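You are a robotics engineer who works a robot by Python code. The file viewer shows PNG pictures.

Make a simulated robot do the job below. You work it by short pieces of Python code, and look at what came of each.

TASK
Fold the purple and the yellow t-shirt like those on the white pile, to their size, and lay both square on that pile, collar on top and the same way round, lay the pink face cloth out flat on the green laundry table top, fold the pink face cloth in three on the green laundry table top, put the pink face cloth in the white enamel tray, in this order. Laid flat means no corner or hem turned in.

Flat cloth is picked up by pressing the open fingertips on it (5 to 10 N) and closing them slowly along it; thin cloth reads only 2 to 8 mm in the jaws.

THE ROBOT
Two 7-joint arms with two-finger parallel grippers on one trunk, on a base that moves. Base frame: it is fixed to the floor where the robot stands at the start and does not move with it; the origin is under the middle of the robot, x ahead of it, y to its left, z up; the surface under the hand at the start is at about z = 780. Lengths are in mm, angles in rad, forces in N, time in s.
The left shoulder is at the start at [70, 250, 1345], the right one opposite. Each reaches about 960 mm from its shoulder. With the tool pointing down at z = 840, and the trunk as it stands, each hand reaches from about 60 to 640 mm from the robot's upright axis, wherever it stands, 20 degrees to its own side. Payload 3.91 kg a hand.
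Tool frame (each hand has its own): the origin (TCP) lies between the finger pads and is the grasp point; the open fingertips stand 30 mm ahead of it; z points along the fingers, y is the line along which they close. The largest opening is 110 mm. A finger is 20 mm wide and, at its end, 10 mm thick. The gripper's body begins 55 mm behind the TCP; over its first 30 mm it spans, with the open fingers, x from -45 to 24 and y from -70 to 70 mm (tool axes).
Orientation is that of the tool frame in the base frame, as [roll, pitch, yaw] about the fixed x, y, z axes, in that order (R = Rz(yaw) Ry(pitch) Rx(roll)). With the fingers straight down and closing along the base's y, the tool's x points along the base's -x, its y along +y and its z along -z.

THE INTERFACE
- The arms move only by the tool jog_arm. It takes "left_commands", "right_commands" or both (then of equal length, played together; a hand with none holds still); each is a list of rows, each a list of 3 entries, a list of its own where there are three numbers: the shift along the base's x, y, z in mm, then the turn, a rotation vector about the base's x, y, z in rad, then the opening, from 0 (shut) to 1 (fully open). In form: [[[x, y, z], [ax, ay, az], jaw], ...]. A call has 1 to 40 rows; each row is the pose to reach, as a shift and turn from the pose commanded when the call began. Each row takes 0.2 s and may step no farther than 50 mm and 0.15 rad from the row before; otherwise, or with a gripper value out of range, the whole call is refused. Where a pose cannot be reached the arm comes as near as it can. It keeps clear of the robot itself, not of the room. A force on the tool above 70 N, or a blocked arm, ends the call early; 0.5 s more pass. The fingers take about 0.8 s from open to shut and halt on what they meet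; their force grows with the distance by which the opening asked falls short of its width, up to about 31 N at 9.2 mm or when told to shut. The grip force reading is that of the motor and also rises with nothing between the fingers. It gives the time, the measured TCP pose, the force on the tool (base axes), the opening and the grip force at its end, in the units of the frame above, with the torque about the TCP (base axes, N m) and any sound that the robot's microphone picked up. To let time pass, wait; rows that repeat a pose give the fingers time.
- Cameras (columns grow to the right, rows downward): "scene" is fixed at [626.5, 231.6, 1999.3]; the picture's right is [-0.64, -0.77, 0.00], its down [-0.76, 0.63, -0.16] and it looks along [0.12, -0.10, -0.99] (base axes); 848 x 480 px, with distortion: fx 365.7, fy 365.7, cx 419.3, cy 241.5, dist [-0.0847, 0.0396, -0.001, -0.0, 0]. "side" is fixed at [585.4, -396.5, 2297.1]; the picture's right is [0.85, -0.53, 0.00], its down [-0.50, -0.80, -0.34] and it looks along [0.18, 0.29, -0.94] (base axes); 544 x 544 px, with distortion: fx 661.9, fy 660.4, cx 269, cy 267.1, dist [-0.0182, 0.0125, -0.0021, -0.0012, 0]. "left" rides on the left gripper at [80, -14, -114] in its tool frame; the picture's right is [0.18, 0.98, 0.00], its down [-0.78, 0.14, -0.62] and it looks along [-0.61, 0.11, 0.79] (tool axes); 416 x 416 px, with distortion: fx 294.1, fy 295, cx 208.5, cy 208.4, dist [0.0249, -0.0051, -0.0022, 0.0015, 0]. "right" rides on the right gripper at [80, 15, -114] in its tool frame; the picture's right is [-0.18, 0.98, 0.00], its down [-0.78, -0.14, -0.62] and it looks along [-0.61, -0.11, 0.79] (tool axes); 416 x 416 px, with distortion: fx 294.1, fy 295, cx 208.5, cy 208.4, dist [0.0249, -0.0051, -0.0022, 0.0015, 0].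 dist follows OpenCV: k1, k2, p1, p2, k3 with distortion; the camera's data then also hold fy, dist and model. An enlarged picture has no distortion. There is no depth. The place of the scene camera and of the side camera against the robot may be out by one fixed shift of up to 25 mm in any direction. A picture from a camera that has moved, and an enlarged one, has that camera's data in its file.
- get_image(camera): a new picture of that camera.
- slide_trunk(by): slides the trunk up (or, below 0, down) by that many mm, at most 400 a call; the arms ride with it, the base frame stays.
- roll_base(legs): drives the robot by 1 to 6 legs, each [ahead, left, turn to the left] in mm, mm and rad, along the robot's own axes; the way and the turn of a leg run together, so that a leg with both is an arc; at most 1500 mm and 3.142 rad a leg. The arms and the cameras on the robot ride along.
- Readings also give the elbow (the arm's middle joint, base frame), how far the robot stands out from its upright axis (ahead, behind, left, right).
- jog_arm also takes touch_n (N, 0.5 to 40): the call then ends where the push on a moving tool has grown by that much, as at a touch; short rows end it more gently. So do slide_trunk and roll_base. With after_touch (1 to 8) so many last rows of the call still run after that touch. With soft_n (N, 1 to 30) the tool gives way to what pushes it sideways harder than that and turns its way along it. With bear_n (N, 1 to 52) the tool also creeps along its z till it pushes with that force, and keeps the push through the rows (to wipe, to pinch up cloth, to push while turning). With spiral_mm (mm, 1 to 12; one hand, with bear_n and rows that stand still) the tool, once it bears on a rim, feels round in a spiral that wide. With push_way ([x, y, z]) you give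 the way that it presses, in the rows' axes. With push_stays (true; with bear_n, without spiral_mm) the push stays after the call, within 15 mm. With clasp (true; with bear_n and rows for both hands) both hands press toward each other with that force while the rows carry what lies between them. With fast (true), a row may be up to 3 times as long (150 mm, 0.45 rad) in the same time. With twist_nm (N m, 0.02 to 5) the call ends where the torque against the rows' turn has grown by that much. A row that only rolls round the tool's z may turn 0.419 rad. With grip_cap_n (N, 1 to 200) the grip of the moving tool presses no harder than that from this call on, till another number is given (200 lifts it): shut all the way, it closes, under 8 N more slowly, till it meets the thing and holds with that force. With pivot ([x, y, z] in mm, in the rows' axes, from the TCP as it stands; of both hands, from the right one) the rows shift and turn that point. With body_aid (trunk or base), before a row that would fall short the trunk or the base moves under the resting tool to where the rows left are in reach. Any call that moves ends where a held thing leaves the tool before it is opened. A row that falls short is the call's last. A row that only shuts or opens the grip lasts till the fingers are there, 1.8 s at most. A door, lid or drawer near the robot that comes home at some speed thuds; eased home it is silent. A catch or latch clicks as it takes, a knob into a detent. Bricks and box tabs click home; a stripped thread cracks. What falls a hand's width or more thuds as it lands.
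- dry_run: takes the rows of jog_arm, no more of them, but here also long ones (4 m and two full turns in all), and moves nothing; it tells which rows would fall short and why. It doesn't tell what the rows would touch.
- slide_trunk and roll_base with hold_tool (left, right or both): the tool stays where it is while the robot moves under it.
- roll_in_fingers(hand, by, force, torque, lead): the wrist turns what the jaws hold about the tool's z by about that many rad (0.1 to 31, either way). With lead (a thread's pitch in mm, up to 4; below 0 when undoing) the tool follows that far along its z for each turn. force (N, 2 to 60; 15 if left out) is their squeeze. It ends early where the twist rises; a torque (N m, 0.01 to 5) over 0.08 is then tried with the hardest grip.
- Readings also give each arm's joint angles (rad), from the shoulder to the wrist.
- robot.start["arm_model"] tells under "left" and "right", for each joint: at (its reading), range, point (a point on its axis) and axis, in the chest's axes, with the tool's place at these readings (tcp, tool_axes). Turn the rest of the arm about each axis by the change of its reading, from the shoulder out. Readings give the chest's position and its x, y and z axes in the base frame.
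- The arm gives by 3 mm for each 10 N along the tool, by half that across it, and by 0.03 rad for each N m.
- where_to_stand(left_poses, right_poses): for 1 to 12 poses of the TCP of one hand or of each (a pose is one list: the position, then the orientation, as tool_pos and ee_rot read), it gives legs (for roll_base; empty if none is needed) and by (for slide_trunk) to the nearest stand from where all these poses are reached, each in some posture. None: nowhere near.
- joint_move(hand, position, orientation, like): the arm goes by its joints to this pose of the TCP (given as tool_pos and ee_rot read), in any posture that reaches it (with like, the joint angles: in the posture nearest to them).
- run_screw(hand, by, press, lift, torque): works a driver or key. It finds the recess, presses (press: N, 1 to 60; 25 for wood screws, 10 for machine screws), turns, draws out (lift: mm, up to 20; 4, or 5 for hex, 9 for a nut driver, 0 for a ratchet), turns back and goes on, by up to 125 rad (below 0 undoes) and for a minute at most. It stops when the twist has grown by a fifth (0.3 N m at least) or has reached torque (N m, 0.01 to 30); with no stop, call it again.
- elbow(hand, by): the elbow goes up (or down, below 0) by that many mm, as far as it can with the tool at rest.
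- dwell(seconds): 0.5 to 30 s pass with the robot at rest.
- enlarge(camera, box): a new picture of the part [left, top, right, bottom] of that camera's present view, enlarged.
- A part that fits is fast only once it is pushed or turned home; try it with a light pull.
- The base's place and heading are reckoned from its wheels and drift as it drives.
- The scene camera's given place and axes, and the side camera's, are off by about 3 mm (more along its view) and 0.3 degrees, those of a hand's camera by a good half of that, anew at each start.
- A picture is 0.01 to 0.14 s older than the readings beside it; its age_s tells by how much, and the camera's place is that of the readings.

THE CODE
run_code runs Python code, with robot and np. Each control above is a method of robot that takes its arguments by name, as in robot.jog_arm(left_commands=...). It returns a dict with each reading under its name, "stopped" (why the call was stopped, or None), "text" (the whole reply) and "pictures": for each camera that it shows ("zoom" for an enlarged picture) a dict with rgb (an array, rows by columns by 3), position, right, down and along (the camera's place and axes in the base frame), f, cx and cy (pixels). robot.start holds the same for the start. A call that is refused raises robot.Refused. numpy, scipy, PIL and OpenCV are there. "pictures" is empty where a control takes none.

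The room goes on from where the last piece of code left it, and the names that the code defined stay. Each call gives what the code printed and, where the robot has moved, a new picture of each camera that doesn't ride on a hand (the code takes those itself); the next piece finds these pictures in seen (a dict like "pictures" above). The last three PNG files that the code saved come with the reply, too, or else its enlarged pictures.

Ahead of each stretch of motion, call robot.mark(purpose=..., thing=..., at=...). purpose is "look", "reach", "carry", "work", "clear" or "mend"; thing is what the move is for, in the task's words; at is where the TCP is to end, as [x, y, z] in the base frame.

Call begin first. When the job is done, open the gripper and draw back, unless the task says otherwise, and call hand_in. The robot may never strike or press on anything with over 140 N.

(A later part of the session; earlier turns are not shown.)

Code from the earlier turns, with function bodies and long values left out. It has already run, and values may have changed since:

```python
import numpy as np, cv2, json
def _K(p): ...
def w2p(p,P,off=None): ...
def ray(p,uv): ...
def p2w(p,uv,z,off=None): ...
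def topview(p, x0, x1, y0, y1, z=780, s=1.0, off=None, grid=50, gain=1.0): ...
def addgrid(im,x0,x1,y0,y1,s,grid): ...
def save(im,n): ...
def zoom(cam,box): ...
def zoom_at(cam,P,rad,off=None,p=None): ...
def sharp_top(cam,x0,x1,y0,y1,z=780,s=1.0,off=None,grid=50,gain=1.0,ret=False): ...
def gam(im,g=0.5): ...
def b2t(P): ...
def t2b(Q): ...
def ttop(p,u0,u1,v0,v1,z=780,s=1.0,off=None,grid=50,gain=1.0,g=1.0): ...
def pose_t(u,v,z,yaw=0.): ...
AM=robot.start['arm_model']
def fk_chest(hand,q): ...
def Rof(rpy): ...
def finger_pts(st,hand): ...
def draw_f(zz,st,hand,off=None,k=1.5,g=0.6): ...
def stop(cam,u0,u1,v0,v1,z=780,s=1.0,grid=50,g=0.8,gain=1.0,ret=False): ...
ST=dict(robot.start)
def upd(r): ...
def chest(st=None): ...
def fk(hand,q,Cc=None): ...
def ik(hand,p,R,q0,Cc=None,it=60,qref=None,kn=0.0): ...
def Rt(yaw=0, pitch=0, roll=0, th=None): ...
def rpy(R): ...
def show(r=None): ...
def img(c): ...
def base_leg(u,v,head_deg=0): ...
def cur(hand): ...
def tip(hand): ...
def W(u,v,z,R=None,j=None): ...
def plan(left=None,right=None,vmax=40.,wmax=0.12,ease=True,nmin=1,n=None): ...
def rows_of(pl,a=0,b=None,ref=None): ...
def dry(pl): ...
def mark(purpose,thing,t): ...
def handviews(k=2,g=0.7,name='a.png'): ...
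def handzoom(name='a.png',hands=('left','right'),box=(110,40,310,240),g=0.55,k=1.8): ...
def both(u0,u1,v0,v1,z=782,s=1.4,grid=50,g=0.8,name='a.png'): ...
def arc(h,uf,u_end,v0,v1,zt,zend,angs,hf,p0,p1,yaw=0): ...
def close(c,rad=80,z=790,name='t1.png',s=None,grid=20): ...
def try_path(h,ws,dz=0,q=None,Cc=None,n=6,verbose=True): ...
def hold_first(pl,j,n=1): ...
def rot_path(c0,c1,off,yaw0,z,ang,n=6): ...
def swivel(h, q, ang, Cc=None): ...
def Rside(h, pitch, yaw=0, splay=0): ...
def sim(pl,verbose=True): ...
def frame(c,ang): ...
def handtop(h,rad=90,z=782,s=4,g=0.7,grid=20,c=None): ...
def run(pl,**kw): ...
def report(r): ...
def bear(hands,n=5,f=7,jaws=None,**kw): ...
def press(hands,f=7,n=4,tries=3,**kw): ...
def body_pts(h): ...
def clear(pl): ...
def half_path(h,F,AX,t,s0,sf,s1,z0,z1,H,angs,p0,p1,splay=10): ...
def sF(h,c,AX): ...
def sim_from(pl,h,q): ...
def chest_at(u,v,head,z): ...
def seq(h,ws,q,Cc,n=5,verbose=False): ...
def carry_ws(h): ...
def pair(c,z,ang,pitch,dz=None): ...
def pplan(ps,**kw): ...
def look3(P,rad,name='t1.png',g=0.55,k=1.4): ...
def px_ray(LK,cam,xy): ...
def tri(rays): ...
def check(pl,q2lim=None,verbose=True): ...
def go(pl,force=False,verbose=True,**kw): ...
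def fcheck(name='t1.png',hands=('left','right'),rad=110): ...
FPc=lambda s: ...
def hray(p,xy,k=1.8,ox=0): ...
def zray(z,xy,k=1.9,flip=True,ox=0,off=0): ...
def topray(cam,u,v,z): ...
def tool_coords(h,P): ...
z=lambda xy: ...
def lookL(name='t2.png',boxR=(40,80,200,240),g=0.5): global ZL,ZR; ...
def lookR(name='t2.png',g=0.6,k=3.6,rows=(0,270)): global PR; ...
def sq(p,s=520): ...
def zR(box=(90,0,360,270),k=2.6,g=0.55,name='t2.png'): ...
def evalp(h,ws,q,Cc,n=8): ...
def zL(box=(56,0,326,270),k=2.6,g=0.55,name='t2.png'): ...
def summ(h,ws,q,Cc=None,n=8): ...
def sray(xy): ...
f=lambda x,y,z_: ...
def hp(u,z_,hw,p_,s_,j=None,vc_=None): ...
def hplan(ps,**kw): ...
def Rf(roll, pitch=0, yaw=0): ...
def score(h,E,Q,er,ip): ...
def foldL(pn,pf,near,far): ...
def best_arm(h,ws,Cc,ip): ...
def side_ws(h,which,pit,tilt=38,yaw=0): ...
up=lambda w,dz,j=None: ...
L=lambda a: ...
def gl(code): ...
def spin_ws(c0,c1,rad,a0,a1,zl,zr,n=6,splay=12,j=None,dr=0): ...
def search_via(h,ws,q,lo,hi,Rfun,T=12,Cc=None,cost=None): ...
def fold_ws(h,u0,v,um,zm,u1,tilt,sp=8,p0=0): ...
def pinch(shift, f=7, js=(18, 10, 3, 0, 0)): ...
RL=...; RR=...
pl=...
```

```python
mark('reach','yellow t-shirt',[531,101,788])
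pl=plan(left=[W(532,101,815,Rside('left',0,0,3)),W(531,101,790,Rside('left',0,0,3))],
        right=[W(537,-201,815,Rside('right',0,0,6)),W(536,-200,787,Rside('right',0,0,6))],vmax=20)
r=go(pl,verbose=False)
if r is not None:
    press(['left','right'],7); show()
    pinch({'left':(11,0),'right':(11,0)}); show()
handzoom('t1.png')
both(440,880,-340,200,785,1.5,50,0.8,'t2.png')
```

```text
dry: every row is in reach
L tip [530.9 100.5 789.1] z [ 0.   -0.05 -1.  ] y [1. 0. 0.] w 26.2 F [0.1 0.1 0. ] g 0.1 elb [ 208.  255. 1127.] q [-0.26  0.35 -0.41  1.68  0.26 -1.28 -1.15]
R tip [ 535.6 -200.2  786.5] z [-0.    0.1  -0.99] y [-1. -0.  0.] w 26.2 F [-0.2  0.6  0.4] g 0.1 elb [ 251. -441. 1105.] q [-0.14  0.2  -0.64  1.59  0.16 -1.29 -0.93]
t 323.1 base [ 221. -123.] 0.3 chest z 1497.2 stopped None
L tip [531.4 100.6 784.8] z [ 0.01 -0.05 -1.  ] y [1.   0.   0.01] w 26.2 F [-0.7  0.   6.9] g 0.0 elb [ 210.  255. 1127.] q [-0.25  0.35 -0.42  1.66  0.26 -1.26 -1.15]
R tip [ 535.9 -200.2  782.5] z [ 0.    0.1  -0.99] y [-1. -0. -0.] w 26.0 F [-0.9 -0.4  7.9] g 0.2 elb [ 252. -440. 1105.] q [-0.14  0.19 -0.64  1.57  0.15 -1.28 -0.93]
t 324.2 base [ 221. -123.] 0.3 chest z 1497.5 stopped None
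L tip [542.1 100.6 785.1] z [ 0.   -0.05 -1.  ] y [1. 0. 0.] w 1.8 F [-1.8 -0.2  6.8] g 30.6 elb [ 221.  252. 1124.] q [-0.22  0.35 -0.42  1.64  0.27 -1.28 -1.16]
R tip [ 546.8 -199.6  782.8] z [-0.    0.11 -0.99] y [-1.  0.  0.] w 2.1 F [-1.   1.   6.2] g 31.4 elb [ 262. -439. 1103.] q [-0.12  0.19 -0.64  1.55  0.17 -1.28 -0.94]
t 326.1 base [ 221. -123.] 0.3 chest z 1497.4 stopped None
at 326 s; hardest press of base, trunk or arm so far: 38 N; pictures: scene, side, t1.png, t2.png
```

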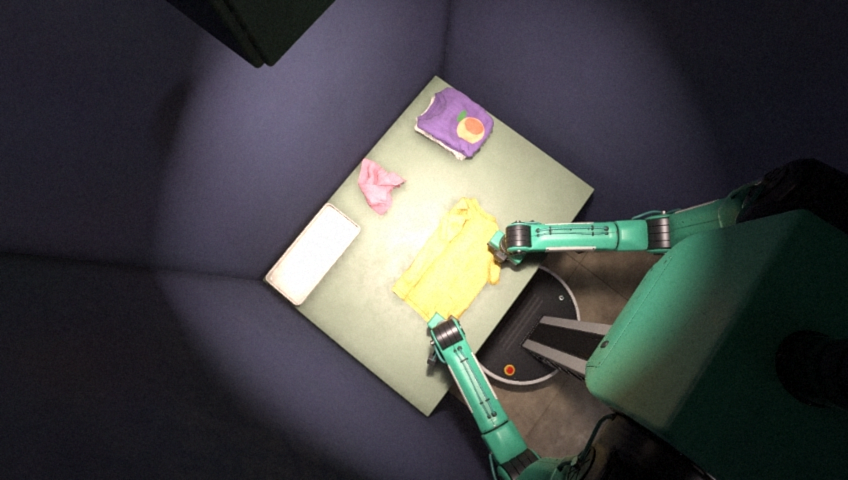

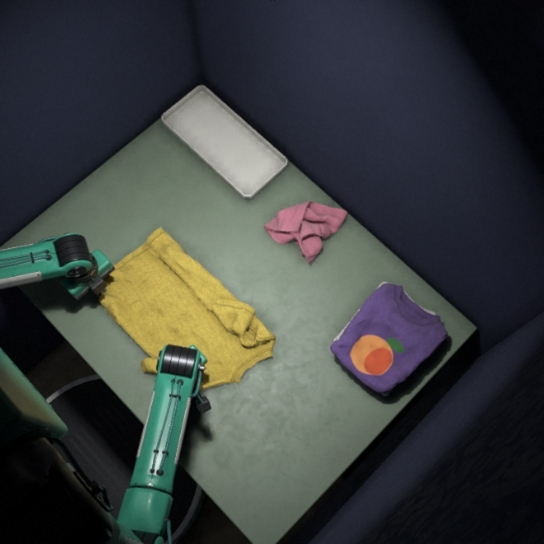

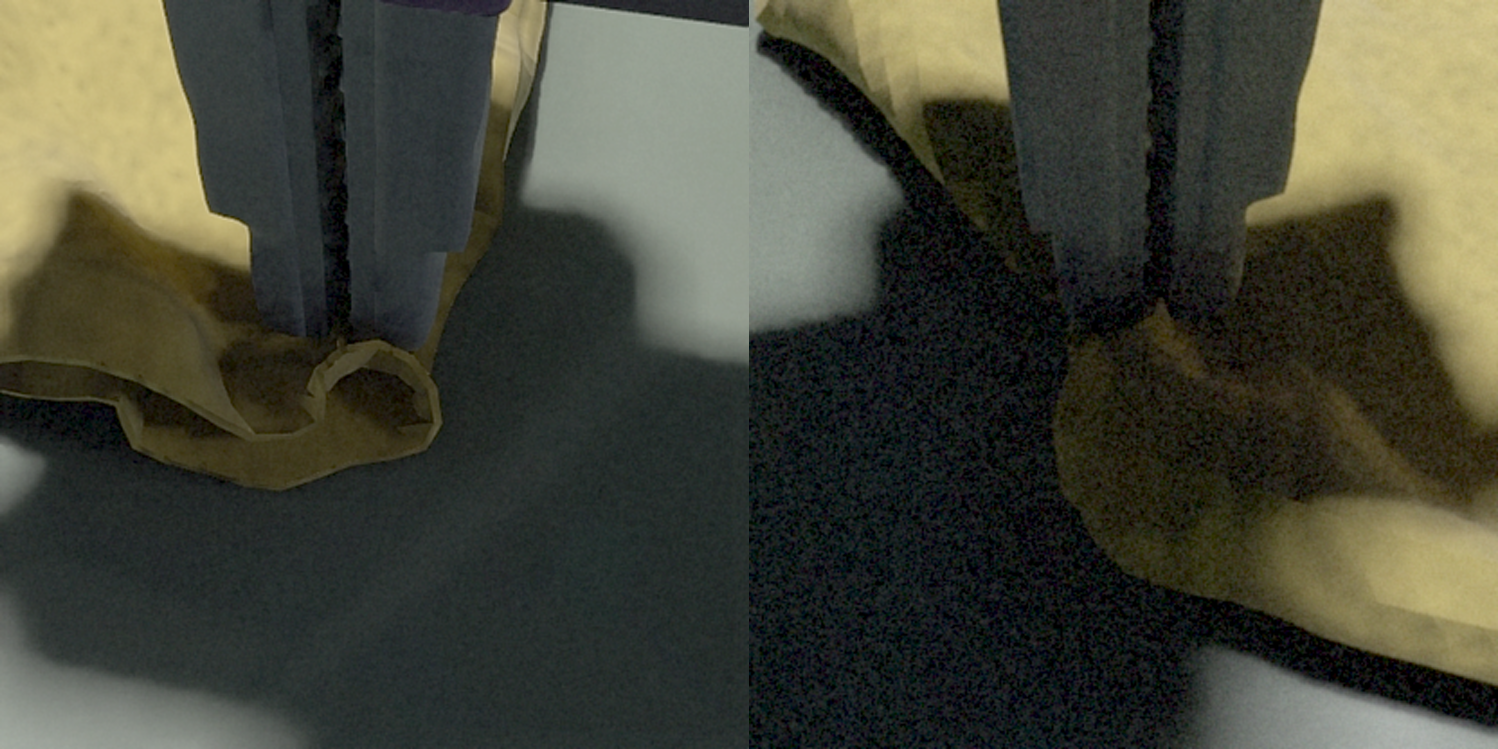

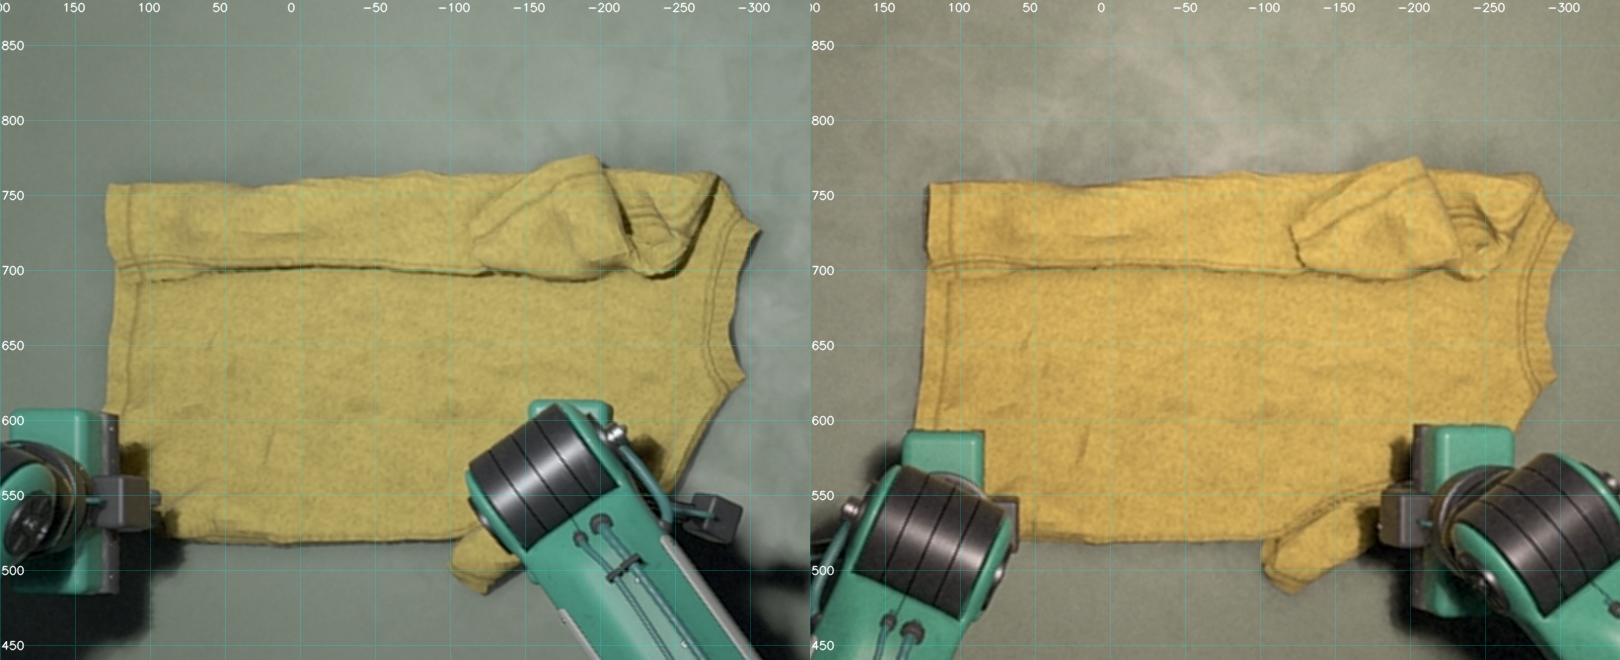

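```python
mark('work','yellow t-shirt',[625,106,816])
pl=plan(left=[W(548,102,810,Rside('left',-4,0,3)),W(582,105,836,Rside('left',-16,0,6)),W(622,106,820,Rside('left',-30,0,8))],
        right=[W(553,-201,809,Rside('right',-4,0,6)),W(588,-205,836,Rside('right',-16,0,8)),W(630,-207,818,Rside('right',-30,0,8))],vmax=14,wmax=0.07)
go(pl)
both(440,880,-340,200,785,1.5,50,0.8,'t1.png')
handviews(1.8,0.6,'t2.png')
```

```text
sim left n 11 err [0.01 0.  ] elbow v 218.0 256.0 z 1116.0 wrist u< 728.0 v 112.0 136.0 q2min 0.25 q4min 1.19 |q6| 1.3 1.79 qend [ 0.21  0.25 -0.39  1.19  0.59 -1.79 -1.29]
 sim right n 11 err [0.01 0.  ] elbow v -438.0 -386.0 z 1102.0 wrist u< 735.0 v -238.0 -224.0 q2min 0.05 q4min 1.1 |q6| 1.31 1.73 qend [ 0.27  0.05 -0.51  1.1   0.53 -1.73 -1.11]
  arms min axis distance 317.0
  body left zmin 855.0 u< 803.0 v 55.0 223.0 []
  body right zmin 853.0 u< 811.0 v -324.0 -163.0 []
 dry: every row is in reach
L tip [621.8 106.1 817.9] z [-0.49 -0.14 -0.86] y [ 0.87 -0.   -0.5 ] w 1.8 F [ 0.2 -0.  -0.1] g 31.2 elb [ 385.  221. 1121.] q [ 0.21  0.26 -0.4   1.2   0.6  -1.78 -1.28]
R tip [ 630.2 -208.2  813.9] z [-0.49  0.14 -0.86] y [-0.87  0.    0.5 ] w 2.1 F [-0.3  0.9  0.1] g 31.0 elb [ 416. -388. 1117.] q [ 0.27  0.06 -0.52  1.1   0.54 -1.72 -1.1 ]
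t 329.3 base [ 221. -123.] 0.3 chest z 1497.3 stopped None
at 329 s; hardest press of base, trunk or arm so far: 38 N; pictures: scene, side, t1.png, t2.png
```

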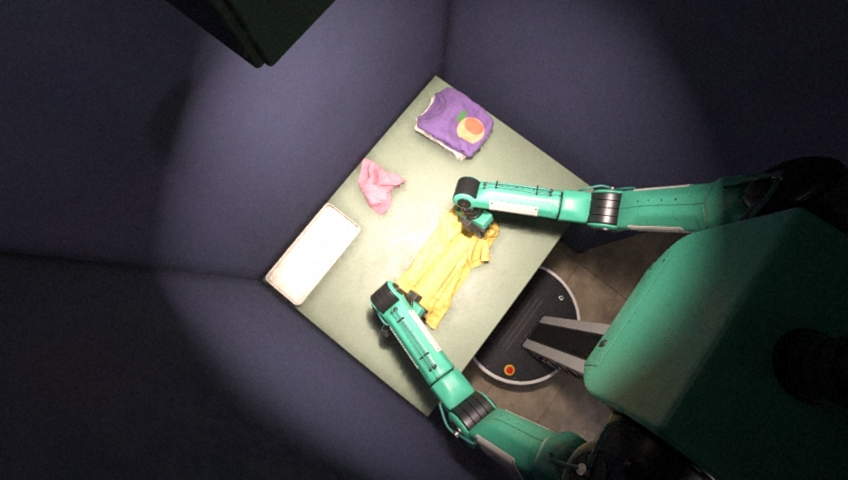

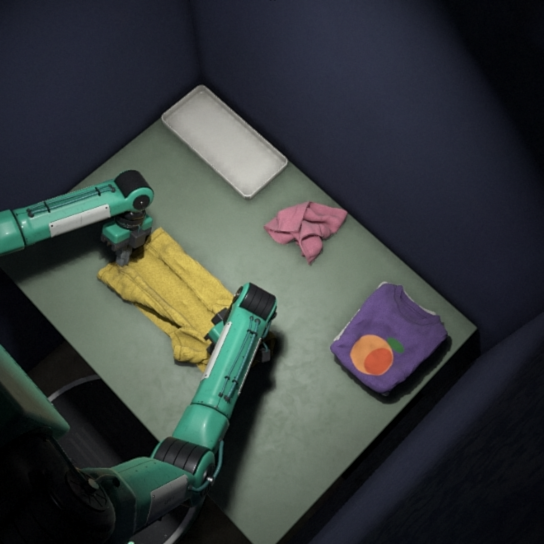

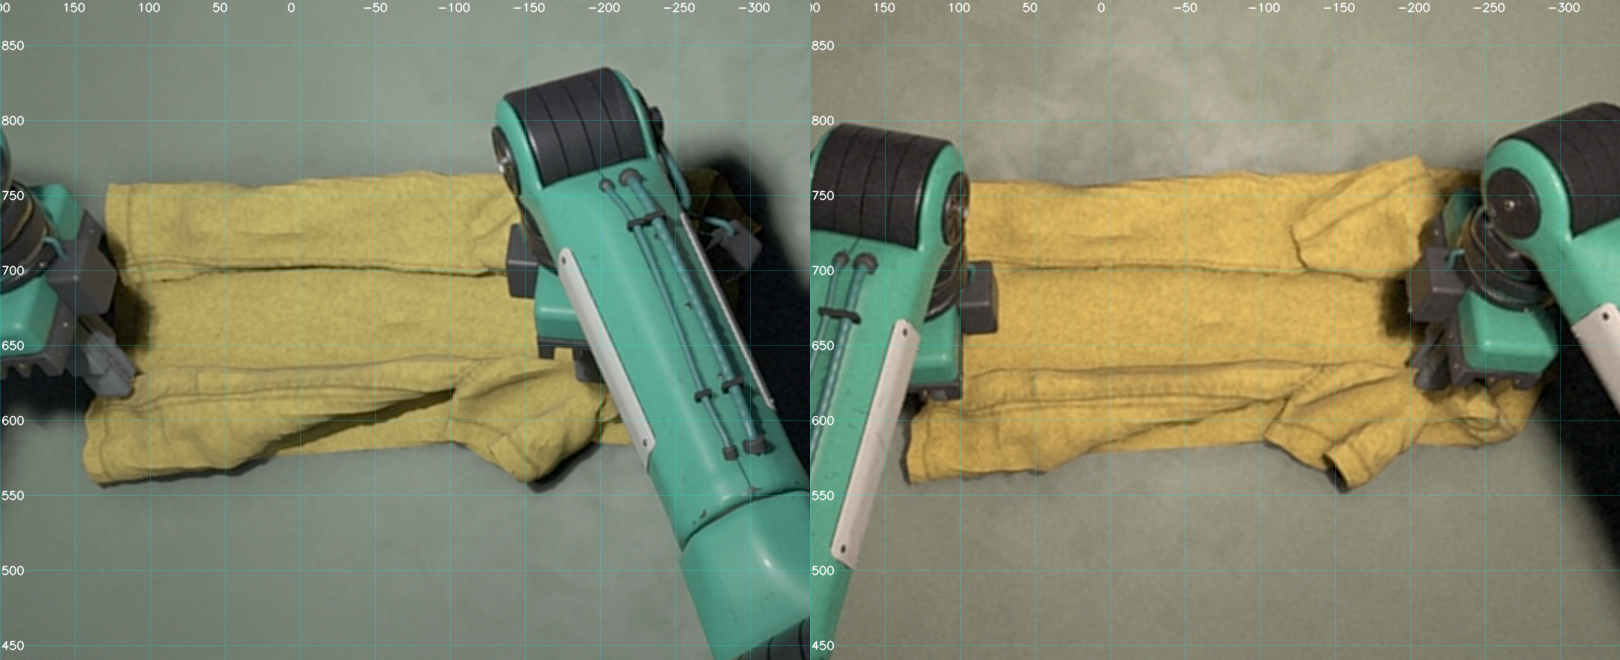

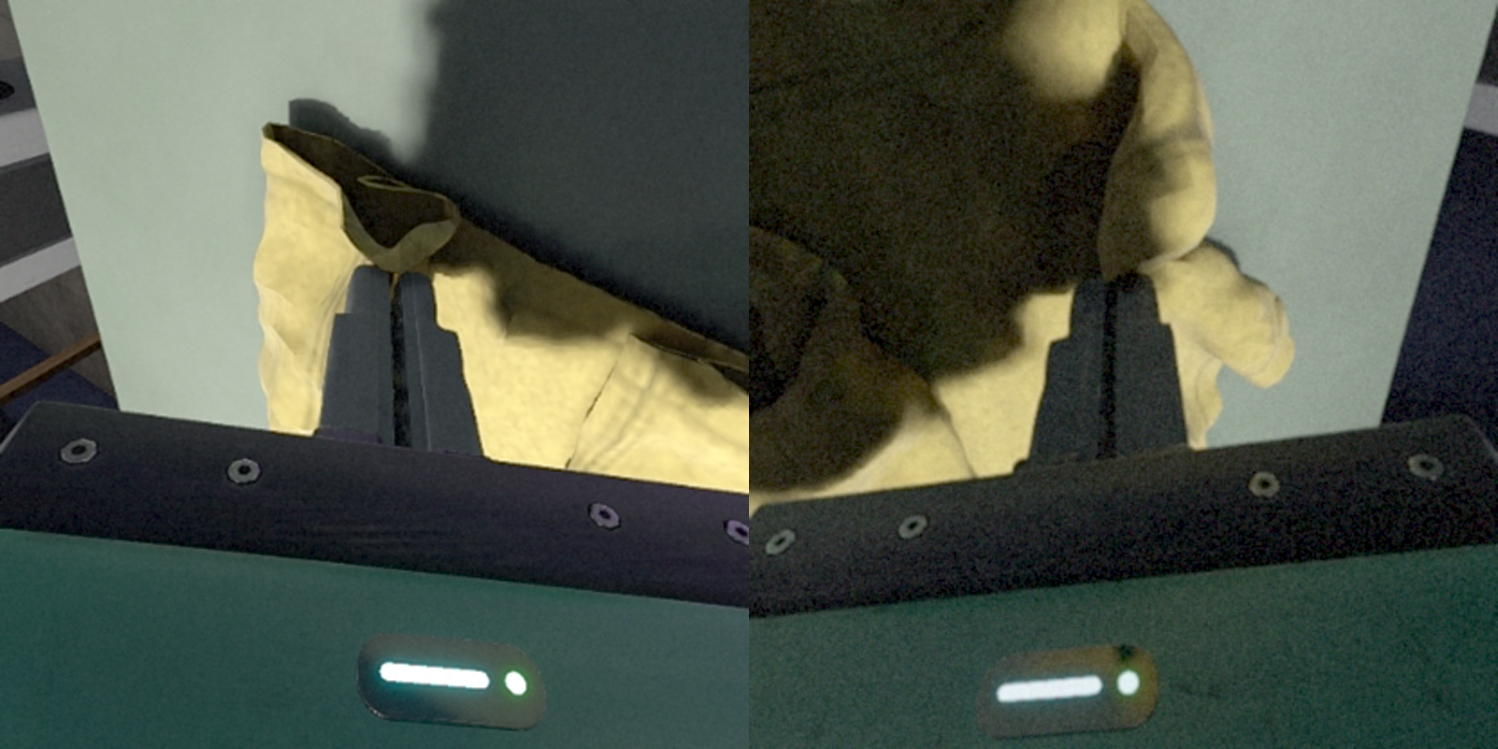

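```python
both(520,700,-300,170,790,3.3,20,0.8,'t1.png')
a=zL(box=(90,20,300,230),k=2.2,name='t2.png')
```

```text
at 329 s; hardest press of base, trunk or arm so far: 38 N; pictures: t1.png, t2.png
```

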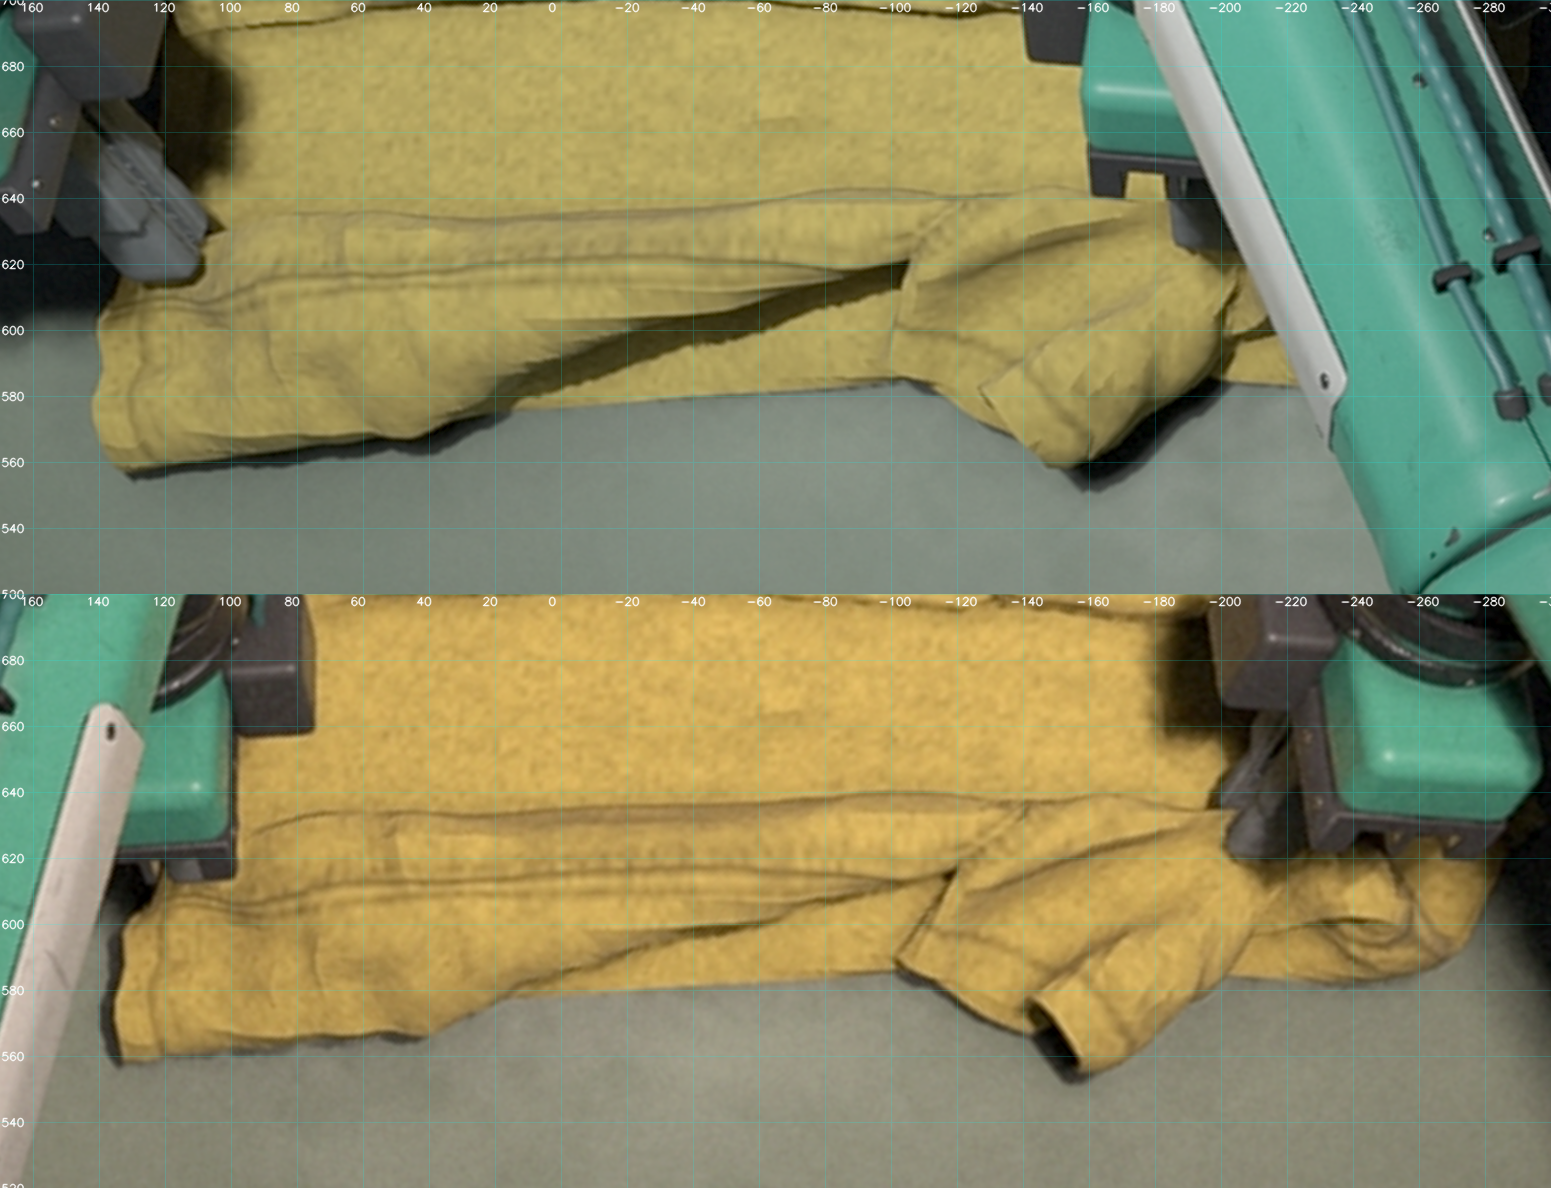

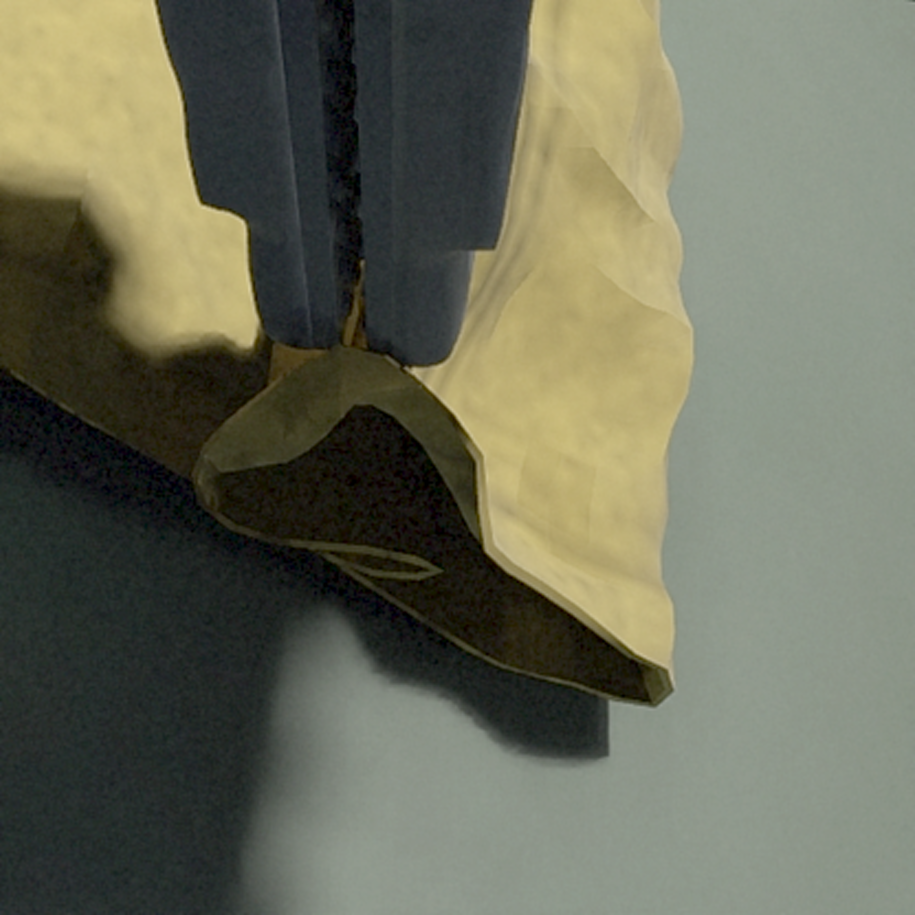

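```python
mark('work','yellow t-shirt',[666,106,812])
pl=plan(left=[W(666,105,812,Rside('left',-28,0,9))],right=[W(650,-208,812,Rside('right',-30,0,8))],vmax=10,wmax=0.07)
go(pl)
both(520,800,-320,170,790,3.0,20,0.8,'t1.png')
handviews(1.8,0.6,'t2.png')
```

```text
sim left n 6 err [0. 0.] elbow v 209.0 220.0 z 1122.0 wrist u< 765.0 v 137.0 139.0 q2min 0.23 q4min 1.05 |q6| 1.72 1.77 qend [ 0.31  0.23 -0.4   1.05  0.6  -1.72 -1.33]
 sim right n 6 err [0.02 0.  ] elbow v -388.0 -381.0 z 1118.0 wrist u< 756.0 v -239.0 -238.0 q2min 0.04 q4min 1.02 |q6| 1.71 1.72 qend [ 0.33  0.04 -0.51  1.02  0.54 -1.71 -1.13]
  arms min axis distance 344.0
  body left zmin 850.0 u< 839.0 v 73.0 225.0 []
  body right zmin 847.0 u< 831.0 v -326.0 -175.0 []
 dry: every row is in reach
L tip [666.4 105.  811.1] z [-0.47 -0.16 -0.87] y [ 0.88  0.01 -0.47] w 1.8 F [-0.  -0.2  0.2] g 31.0 elb [ 425.  208. 1131.] q [ 0.31  0.23 -0.4   1.04  0.6  -1.72 -1.32]
R tip [ 650.1 -208.2  812.6] z [-0.49  0.14 -0.86] y [-0.87  0.    0.5 ] w 2.1 F [-0.4  0.5  0. ] g 31.1 elb [ 436. -383. 1124.] q [ 0.32  0.04 -0.51  1.03  0.54 -1.71 -1.13]
t 331.0 base [ 221. -123.] 0.3 chest z 1497.3 stopped None
at 331 s; hardest press of base, trunk or arm so far: 38 N; pictures: scene, side, t1.png, t2.png
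```

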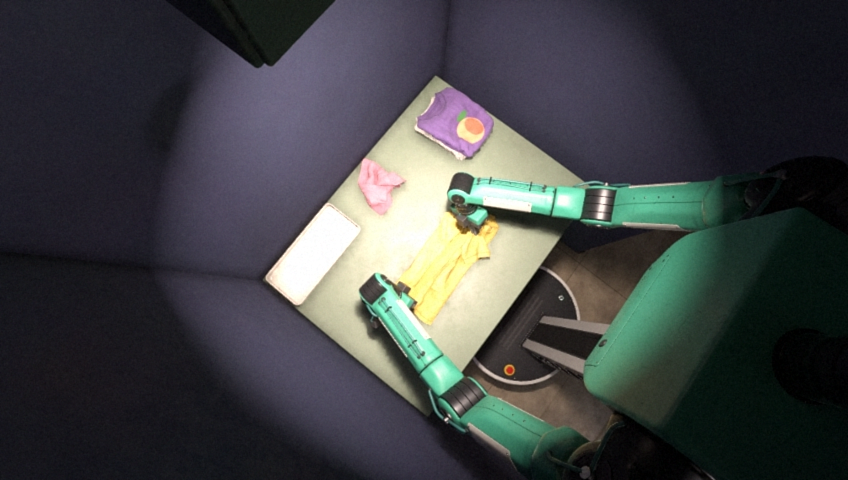

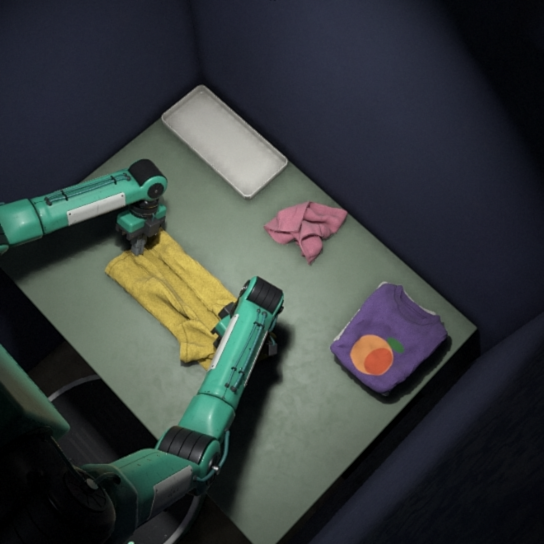

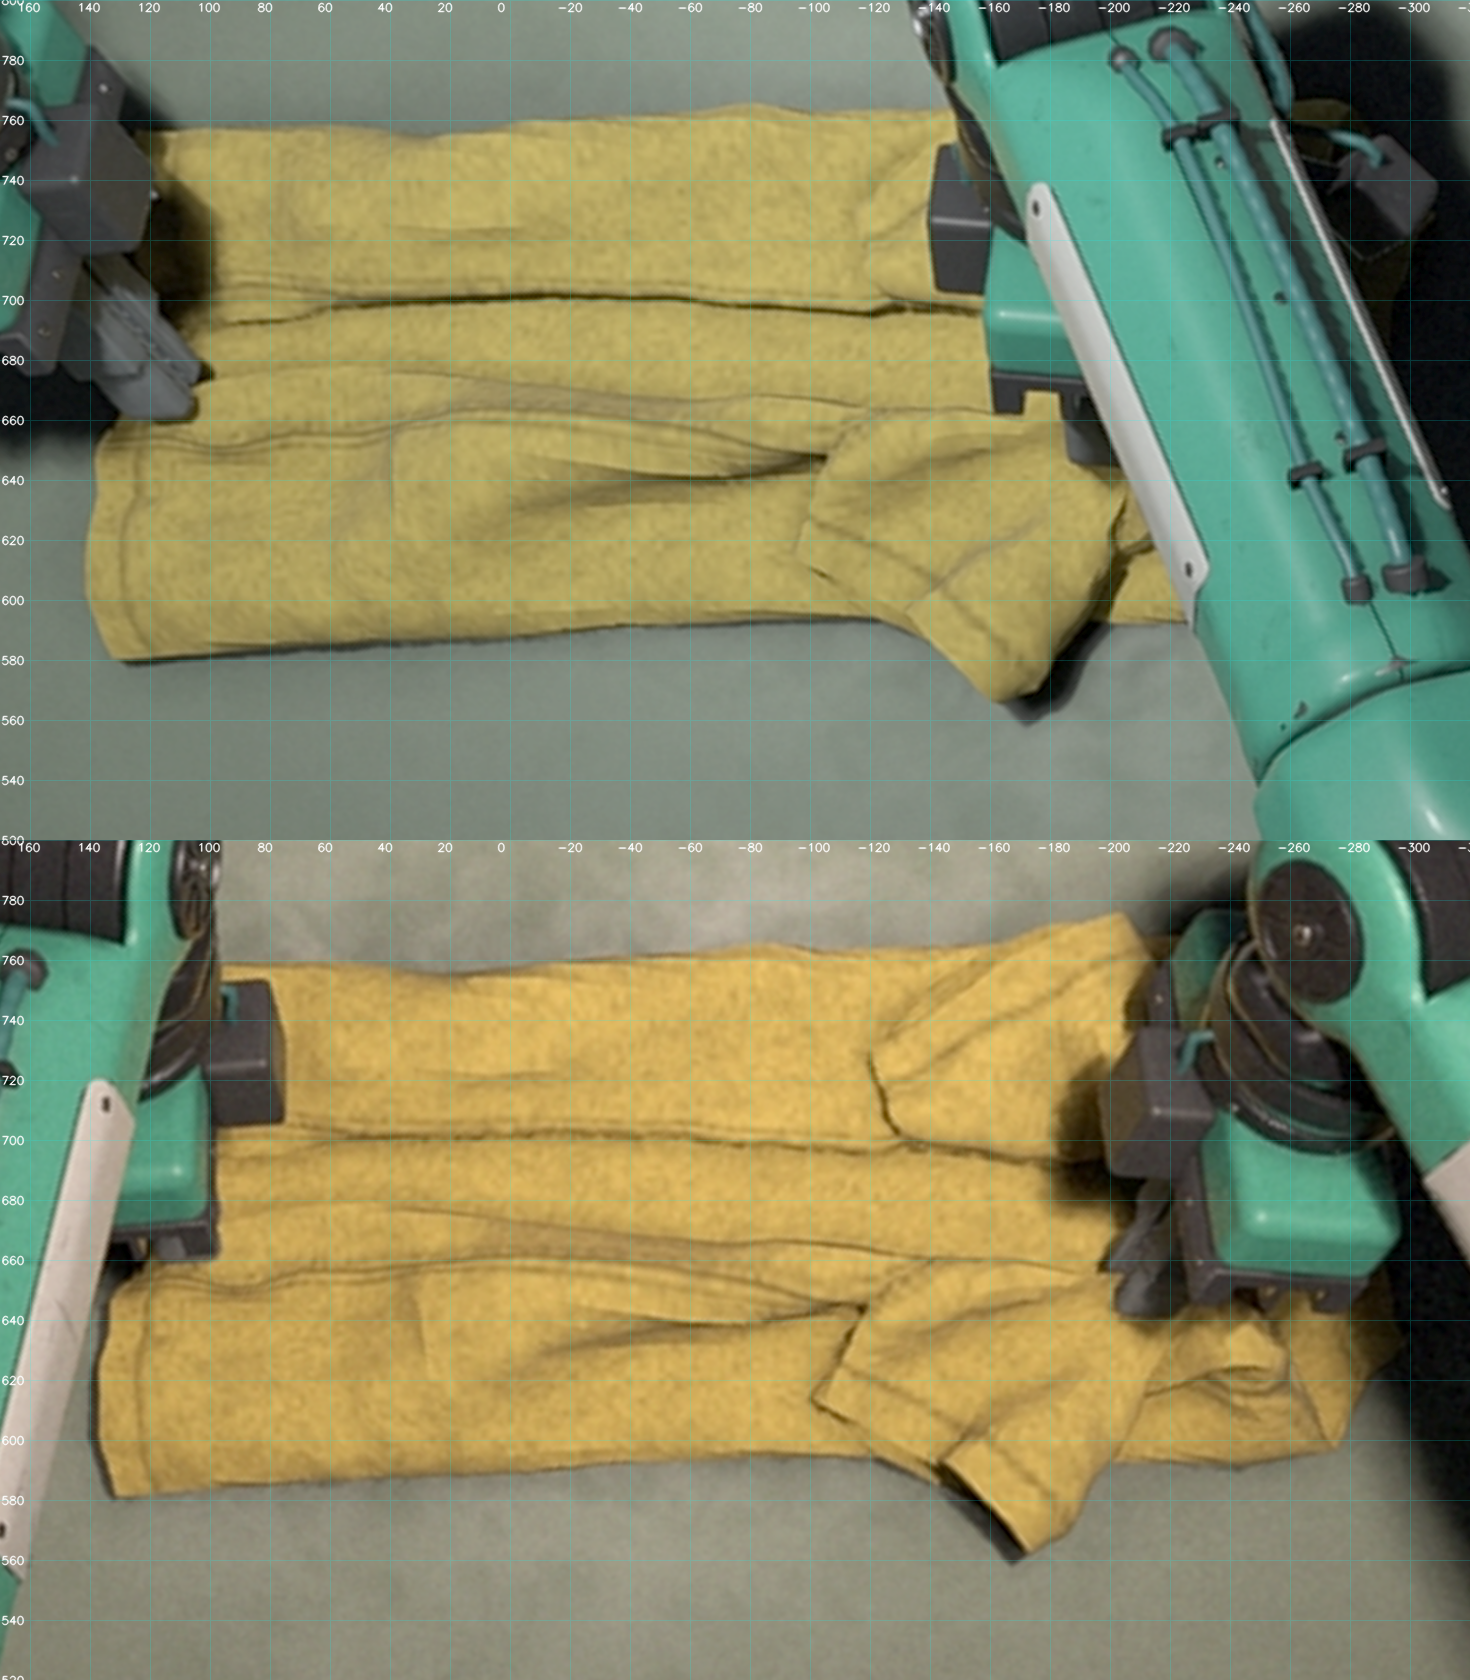

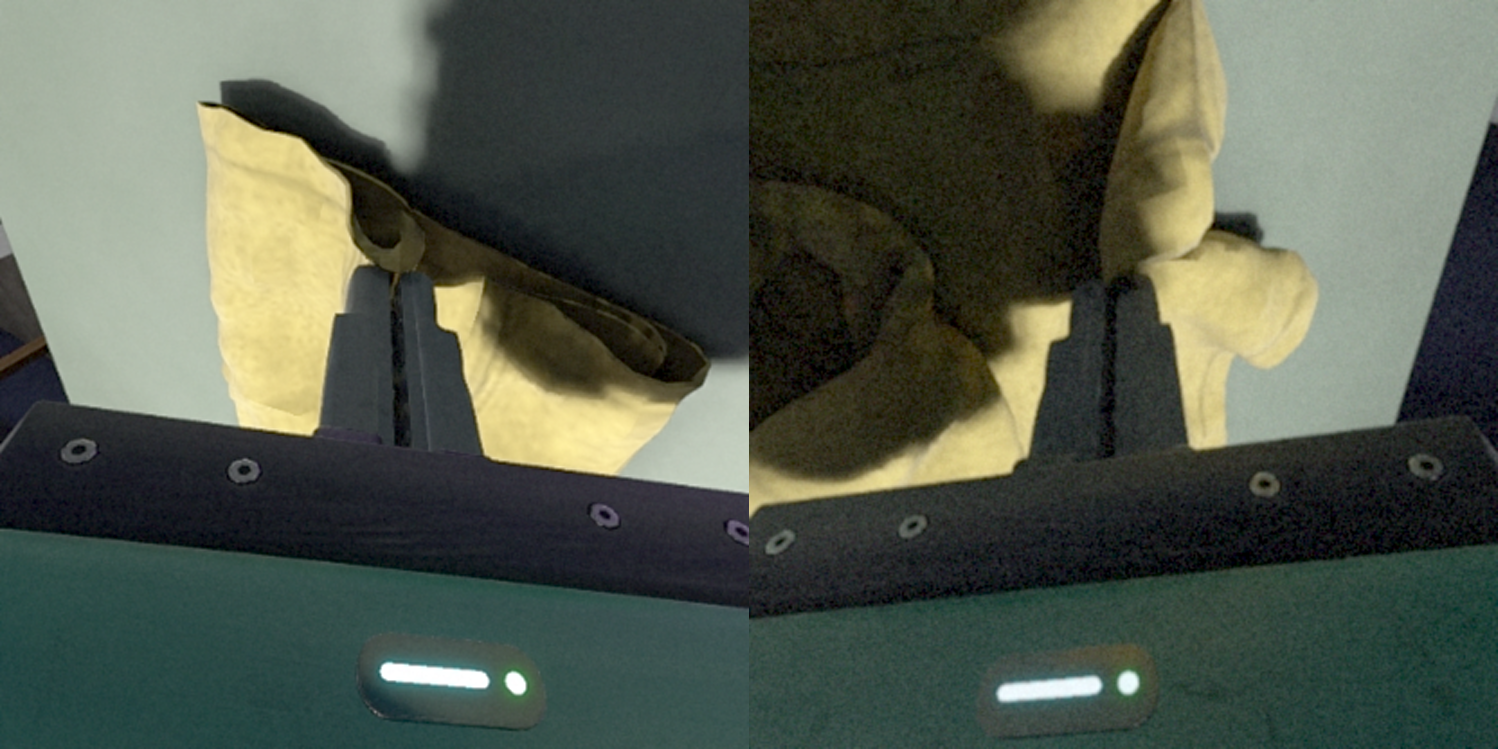

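```python
print({k:globals().get(k) for k in ('AX','vc','SP','TT','ZO')})
print([ (j['range']) for j in AM['left']['joints']] if 'joints' in AM['left'] else AM['left'].keys())
def spin2(c0,c1,rad,pa,ya,zl,zr,n=6,spl=(12,12),j=None,rot=-90,pit=(0,0)):
    # pa: start angle of the line between the hands; ya: start yaw of (left,right)
    a_=[];b_=[]
    for s in np.linspace(0,1,n+1):
        a=pa+rot*s; c=np.array(c0)+(np.array(c1)-np.array(c0))*s
        d=rad*np.array([-np.sin(np.radians(a)),np.cos(np.radians(a))])
        a_.append(W(*(c+d),zl,Rside('left',pit[0],ya[0]+rot*s,spl[0]),j)); b_.append(W(*(c-d),zr,Rside('right',pit[1],ya[1]+rot*s,spl[1]),j))
    return a_,b_
for bv in (-123,-85):
  Cc=chest_at(221,bv,0,1497)
  for pa,ya,spl in ((0,(0,0),(0,0)),(15,(15,15),(0,0)),(15,(45,45),(0,0))):
    print('base v',bv,'pa',pa,ya,spl)
    A,B=spin2((676,-85),(676,-85),125,pa,ya,792,788,6,spl)
    summ('left',[up(A[0],50)]+A,np.array(ST['left_joint angles']),Cc,4)
    summ('right',[up(B[0],50)]+B,np.array(ST['right_joint angles']),Cc,4)
```

```text
{'AX': -13.5, 'vc': -112, 'SP': {'left': 22, 'right': -3}, 'TT': {'left': 52, 'right': -52}, 'ZO': {'left': 4, 'right': -4}}
dict_keys(['at', 'range', 'point', 'axis', 'slides', 'tcp', 'tool_axes'])
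base v -123 pa 0 (0, 0) (0, 0)
l err 0.0 elb v 105.0 215.0 end elb [ 528.  105. 1177.] wr [ 801.  -85. 1012.] |q6| 1.16 1.67 q2 -0.02 q4max 1.51 [ 0.61 -0.02 -0.96  0.7   0.52 -1.16 -2.5 ]
r err 0.0 elb v -417.0 -240.0 end elb [ 235. -240. 1122.] wr [ 551.  -85. 1008.] |q6| 1.31 1.66 q2 -0.31 q4max 1.44 [-0.19 -0.31 -0.38  1.36 -0.37 -1.31  0.44]
base v -123 pa 15 (15, 15) (0, 0)
l err 0.0 elb v 133.0 215.0 end elb [ 516.  133. 1167.] wr [ 797.  -53. 1012.] |q6| 1.19 1.67 q2 0.05 q4max 1.59 [ 0.57  0.05 -0.91  0.8   0.51 -1.19 -2.27]
r err 0.0 elb v -417.0 -276.0 end elb [ 237. -276. 1112.] wr [ 555. -117. 1008.] |q6| 1.32 1.66 q2 -0.22 q4max 1.44 [-0.18 -0.22 -0.41  1.42 -0.28 -1.34  0.18]
base v -123 pa 15 (45, 45) (0, 0)
l err 0.0 elb v 123.0 211.0 end elb [ 506.  123. 1160.] wr [ 797.  -53. 1012.] |q6| 1.21 1.67 q2 0.02 q4max 1.59 [ 0.54  0.02 -0.8   0.8   0.42 -1.21 -1.79]
r err 0.0 elb v -437.0 -307.0 end elb [ 252. -307. 1104.] wr [ 555. -117. 1008.] |q6| 1.3 1.66 q2 -0.13 q4max 1.44 [-0.14 -0.13 -0.52  1.42 -0.19 -1.36 -0.24]
base v -85 pa 0 (0, 0) (0, 0)
l err 0.0 elb v 105.0 247.0 end elb [ 536.  105. 1188.] wr [ 801.  -85. 1012.] |q6| 1.12 1.67 q2 -0.12 q4max 1.48 [ 0.64 -0.12 -0.97  0.59  0.51 -1.12 -2.49]
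r err 0.0 elb v -403.0 -218.0 end elb [ 224. -218. 1119.] wr [ 551.  -85. 1008.] |q6| 1.32 1.66 q2 -0.27 q4max 1.5 [-0.22 -0.27 -0.33  1.43 -0.34 -1.32  0.37]
base v -85 pa 15 (15, 15) (0, 0)
l err 0.0 elb v 139.0 247.0 end elb [ 523.  139. 1173.] wr [ 797.  -53. 1012.] |q6| 1.17 1.67 q2 -0.03 q4max 1.56 [ 0.6  -0.03 -0.93  0.71  0.49 -1.17 -2.24]
r err 0.0 elb v -403.0 -255.0 end elb [ 227. -255. 1109.] wr [ 555. -117. 1008.] |q6| 1.32 1.66 q2 -0.17 q4max 1.5 [-0.21 -0.17 -0.36  1.48 -0.24 -1.35  0.12]
base v -85 pa 15 (45, 45) (0, 0)
l err 0.0 elb v 130.0 243.0 end elb [ 514.  130. 1168.] wr [ 797.  -53. 1012.] |q6| 1.19 1.67 q2 -0.06 q4max 1.56 [ 0.56 -0.06 -0.82  0.71  0.39 -1.19 -1.76]
r err 0.0 elb v -425.0 -289.0 end elb [ 241. -289. 1102.] wr [ 555. -117. 1008.] |q6| 1.29 1.67 q2 -0.08 q4max 1.5 [-0.17 -0.08 -0.48  1.48 -0.15 -1.37 -0.29]
at 331 s; hardest press of base, trunk or arm so far: 38 N; pictures: none, as the robot has not moved
```

```python
Cc=chest()
qL=np.array(ST['left_joint angles']); qR=np.array(ST['right_joint angles'])
for yaw in (0,180):
    ws=[W(670,-208,835,RR(-30)),W(620,-190,870,Rside('right',-10,45 if yaw==0 else -45,8)),W(572,-172,830,Rt(yaw,0,0)),W(572,-172,783,Rt(yaw,0,0)),W(600,-168,830,Rt(yaw,-12 if yaw==0 else 12,0)),W(640,-160,815,Rt(yaw,-25 if yaw==0 else 25,0))]
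    print('yaw',yaw); q_=summ('right',ws,qR,Cc,5)
    if yaw==0: qR2=q_
for pa,ya,spl in ((15,(45,45),(15,15)),(15,(45,45),(20,22)),(20,(45,60),(15,20))):
    print('pa',pa,ya,spl)
    A,B=spin2((676,-85),(676,-100),125,pa,ya,792,788,6,spl)
    summ('left',[up(A[0],50)]+A,qL,Cc,4)
    summ('right',[up(B[0],50)]+B,qR2,Cc,4)
```

```text
yaw 0
r err 0.0 elb v -439.0 -259.0 end elb [ 395. -259. 1129.] wr [ 733. -160. 1014.] |q6| 1.33 1.76 q2 -0.29 q4max 1.6 [ 0.22 -0.29 -0.13  1.04 -0.14 -1.73  0.26]
yaw 180
r err 0.0 elb v -494.0 -379.0 end elb [ 493. -406. 1153.] wr [ 733. -160. 1014.] |q6| 1.28 1.75 q2 0.03 q4max 1.66 [ 0.5   0.13 -1.08  1.04  0.85 -1.54 -2.37]
pa 15 (45, 45) (15, 15)
l err 0.0 elb v 93.0 211.0 end elb [ 538.   93. 1187.] wr [ 837.  -27. 1005.] |q6| 1.14 1.63 q2 -0.05 q4max 1.67 [ 0.64 -0.05 -0.69  0.52  0.66 -1.21 -2.05]
r err 0.0 elb v -415.0 -277.0 end elb [ 182. -277. 1125.] wr [ 515. -173. 1001.] |q6| 1.05 1.7 q2 -0.24 q4max 1.55 [-0.33 -0.24 -0.26  1.54 -0.17 -1.05 -0.56]
pa 15 (45, 45) (20, 22)
l err 0.0 elb v 80.0 212.0 end elb [ 557.   80. 1206.] wr [850. -14. 999.] |q6| 1.06 1.62 q2 -0.09 q4max 1.68 [ 0.71 -0.09 -0.64  0.35  0.74 -1.2  -2.17]
r err 0.0 elb v -411.0 -262.0 end elb [ 163. -262. 1136.] wr [ 497. -191.  992.] |q6| 0.92 1.69 q2 -0.28 q4max 1.56 [-0.39 -0.28 -0.17  1.56 -0.08 -0.92 -0.73]
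pa 20 (45, 60) (15, 20)
l err 0.0 elb v 105.0 211.0 end elb [ 532.  105. 1181.] wr [ 834.  -17. 1005.] |q6| 1.14 1.64 q2 -0.02 q4max 1.69 [ 0.62 -0.02 -0.69  0.57  0.66 -1.23 -2.05]
r err 0.0 elb v -412.0 -293.0 end elb [ 185. -303. 1118.] wr [ 521. -208.  995.] |q6| 1.05 1.71 q2 -0.19 q4max 1.55 [-0.32 -0.17 -0.24  1.55  0.04 -1.05 -0.9 ]
at 331 s; hardest press of base, trunk or arm so far: 38 N; pictures: none, as the robot has not moved
```

```python
mark('work','yellow t-shirt',[668,104,805])
pl=plan(left=[W(668,103,804,Rside('left',-28,0,9))],right=[W(650,-208,806,Rside('right',-30,0,8))],vmax=5,ease=False)
go(pl,verbose=False)
mark('clear','yellow t-shirt',[572,-172,865])
pl=plan(left=[W(678,104,822,Rside('left',-26,0,9),22),W(680,95,856,Rside('left',-14,10,10),40),W(648,45,872,Rside('left',0,40,14),90)],
        right=[W(662,-209,826,Rside('right',-27,0,8),22),W(645,-200,862,Rside('right',-14,0,9),28),W(574,-174,868,Rside('right',0,0,10),32)],vmax=26,wmax=0.11)
hold_first(pl,22,1)
go(pl)
both(500,800,-320,170,790,2.0,20,0.8,'t1.png')
save(np.hstack([handtop('right',90,800,4,0.6,20,c=[600,-170]),cv2.resize(gam(img('right')['rgb'],0.6),(720,720),interpolation=cv2.INTER_CUBIC)]),'t2.png')
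```

```text
dry: every row is in reach
L tip [667.9 103.2 804.3] z [-0.46 -0.16 -0.87] y [ 0.88 -0.   -0.47] w 1.8 F [ 0.1 -0.1  0.3] g 30.6 elb [ 428.  205. 1131.] q [ 0.32  0.22 -0.41  1.02  0.6  -1.7  -1.34]
R tip [ 650.2 -207.8  805.8] z [-0.49  0.14 -0.86] y [-0.87  0.    0.5 ] w 2.1 F [-0.4  0.6 -0.2] g 30.8 elb [ 437. -381. 1124.] q [ 0.33  0.04 -0.52  1.    0.54 -1.69 -1.13]
t 332.0 base [ 221. -123.] 0.3 chest z 1497.3 stopped None
 sim left n 12 err [0.01 0.  ] elbow v 175.0 225.0 z 1102.0 wrist u< 769.0 v 86.0 143.0 q2min 0.14 q4min 1.02 |q6| 1.39 1.72 qend [-0.14  0.14 -0.24  1.75  0.24 -1.39 -0.64]
 sim right n 12 err [0.02 0.  ] elbow v -438.0 -380.0 z 1102.0 wrist u< 758.0 v -239.0 -212.0 q2min 0.04 q4min 1.0 |q6| 1.47 1.71 qend [-0.08  0.19 -0.64  1.76  0.24 -1.47 -0.92]
  arms min axis distance 263.0
  body left zmin 842.0 u< 844.0 v -18.0 226.0 []
  body right zmin 841.0 u< 833.0 v -326.0 -144.0 []
 dry: every row is in reach
L tip [648.   45.2 872.6] z [ 0.16 -0.19 -0.97] y [0.77 0.64 0.  ] w 89.7 F [-0.2 -0.4  0. ] g 0.0 elb [ 251.  170. 1101.] q [-0.14  0.13 -0.23  1.75  0.24 -1.39 -0.65]
R tip [ 573.9 -174.2  867.8] z [-0.01  0.17 -0.99] y [-1.   -0.01  0.01] w 31.1 F [ 0.3  0.1 -0.1] g 0.0 elb [ 279. -436. 1102.] q [-0.08  0.18 -0.63  1.75  0.24 -1.48 -0.93]
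t 335.2 base [ 221. -123.] 0.3 chest z 1497.0 stopped None
at 335 s; hardest press of base, trunk or arm so far: 38 N; pictures: scene, side, t1.png, t2.png
```

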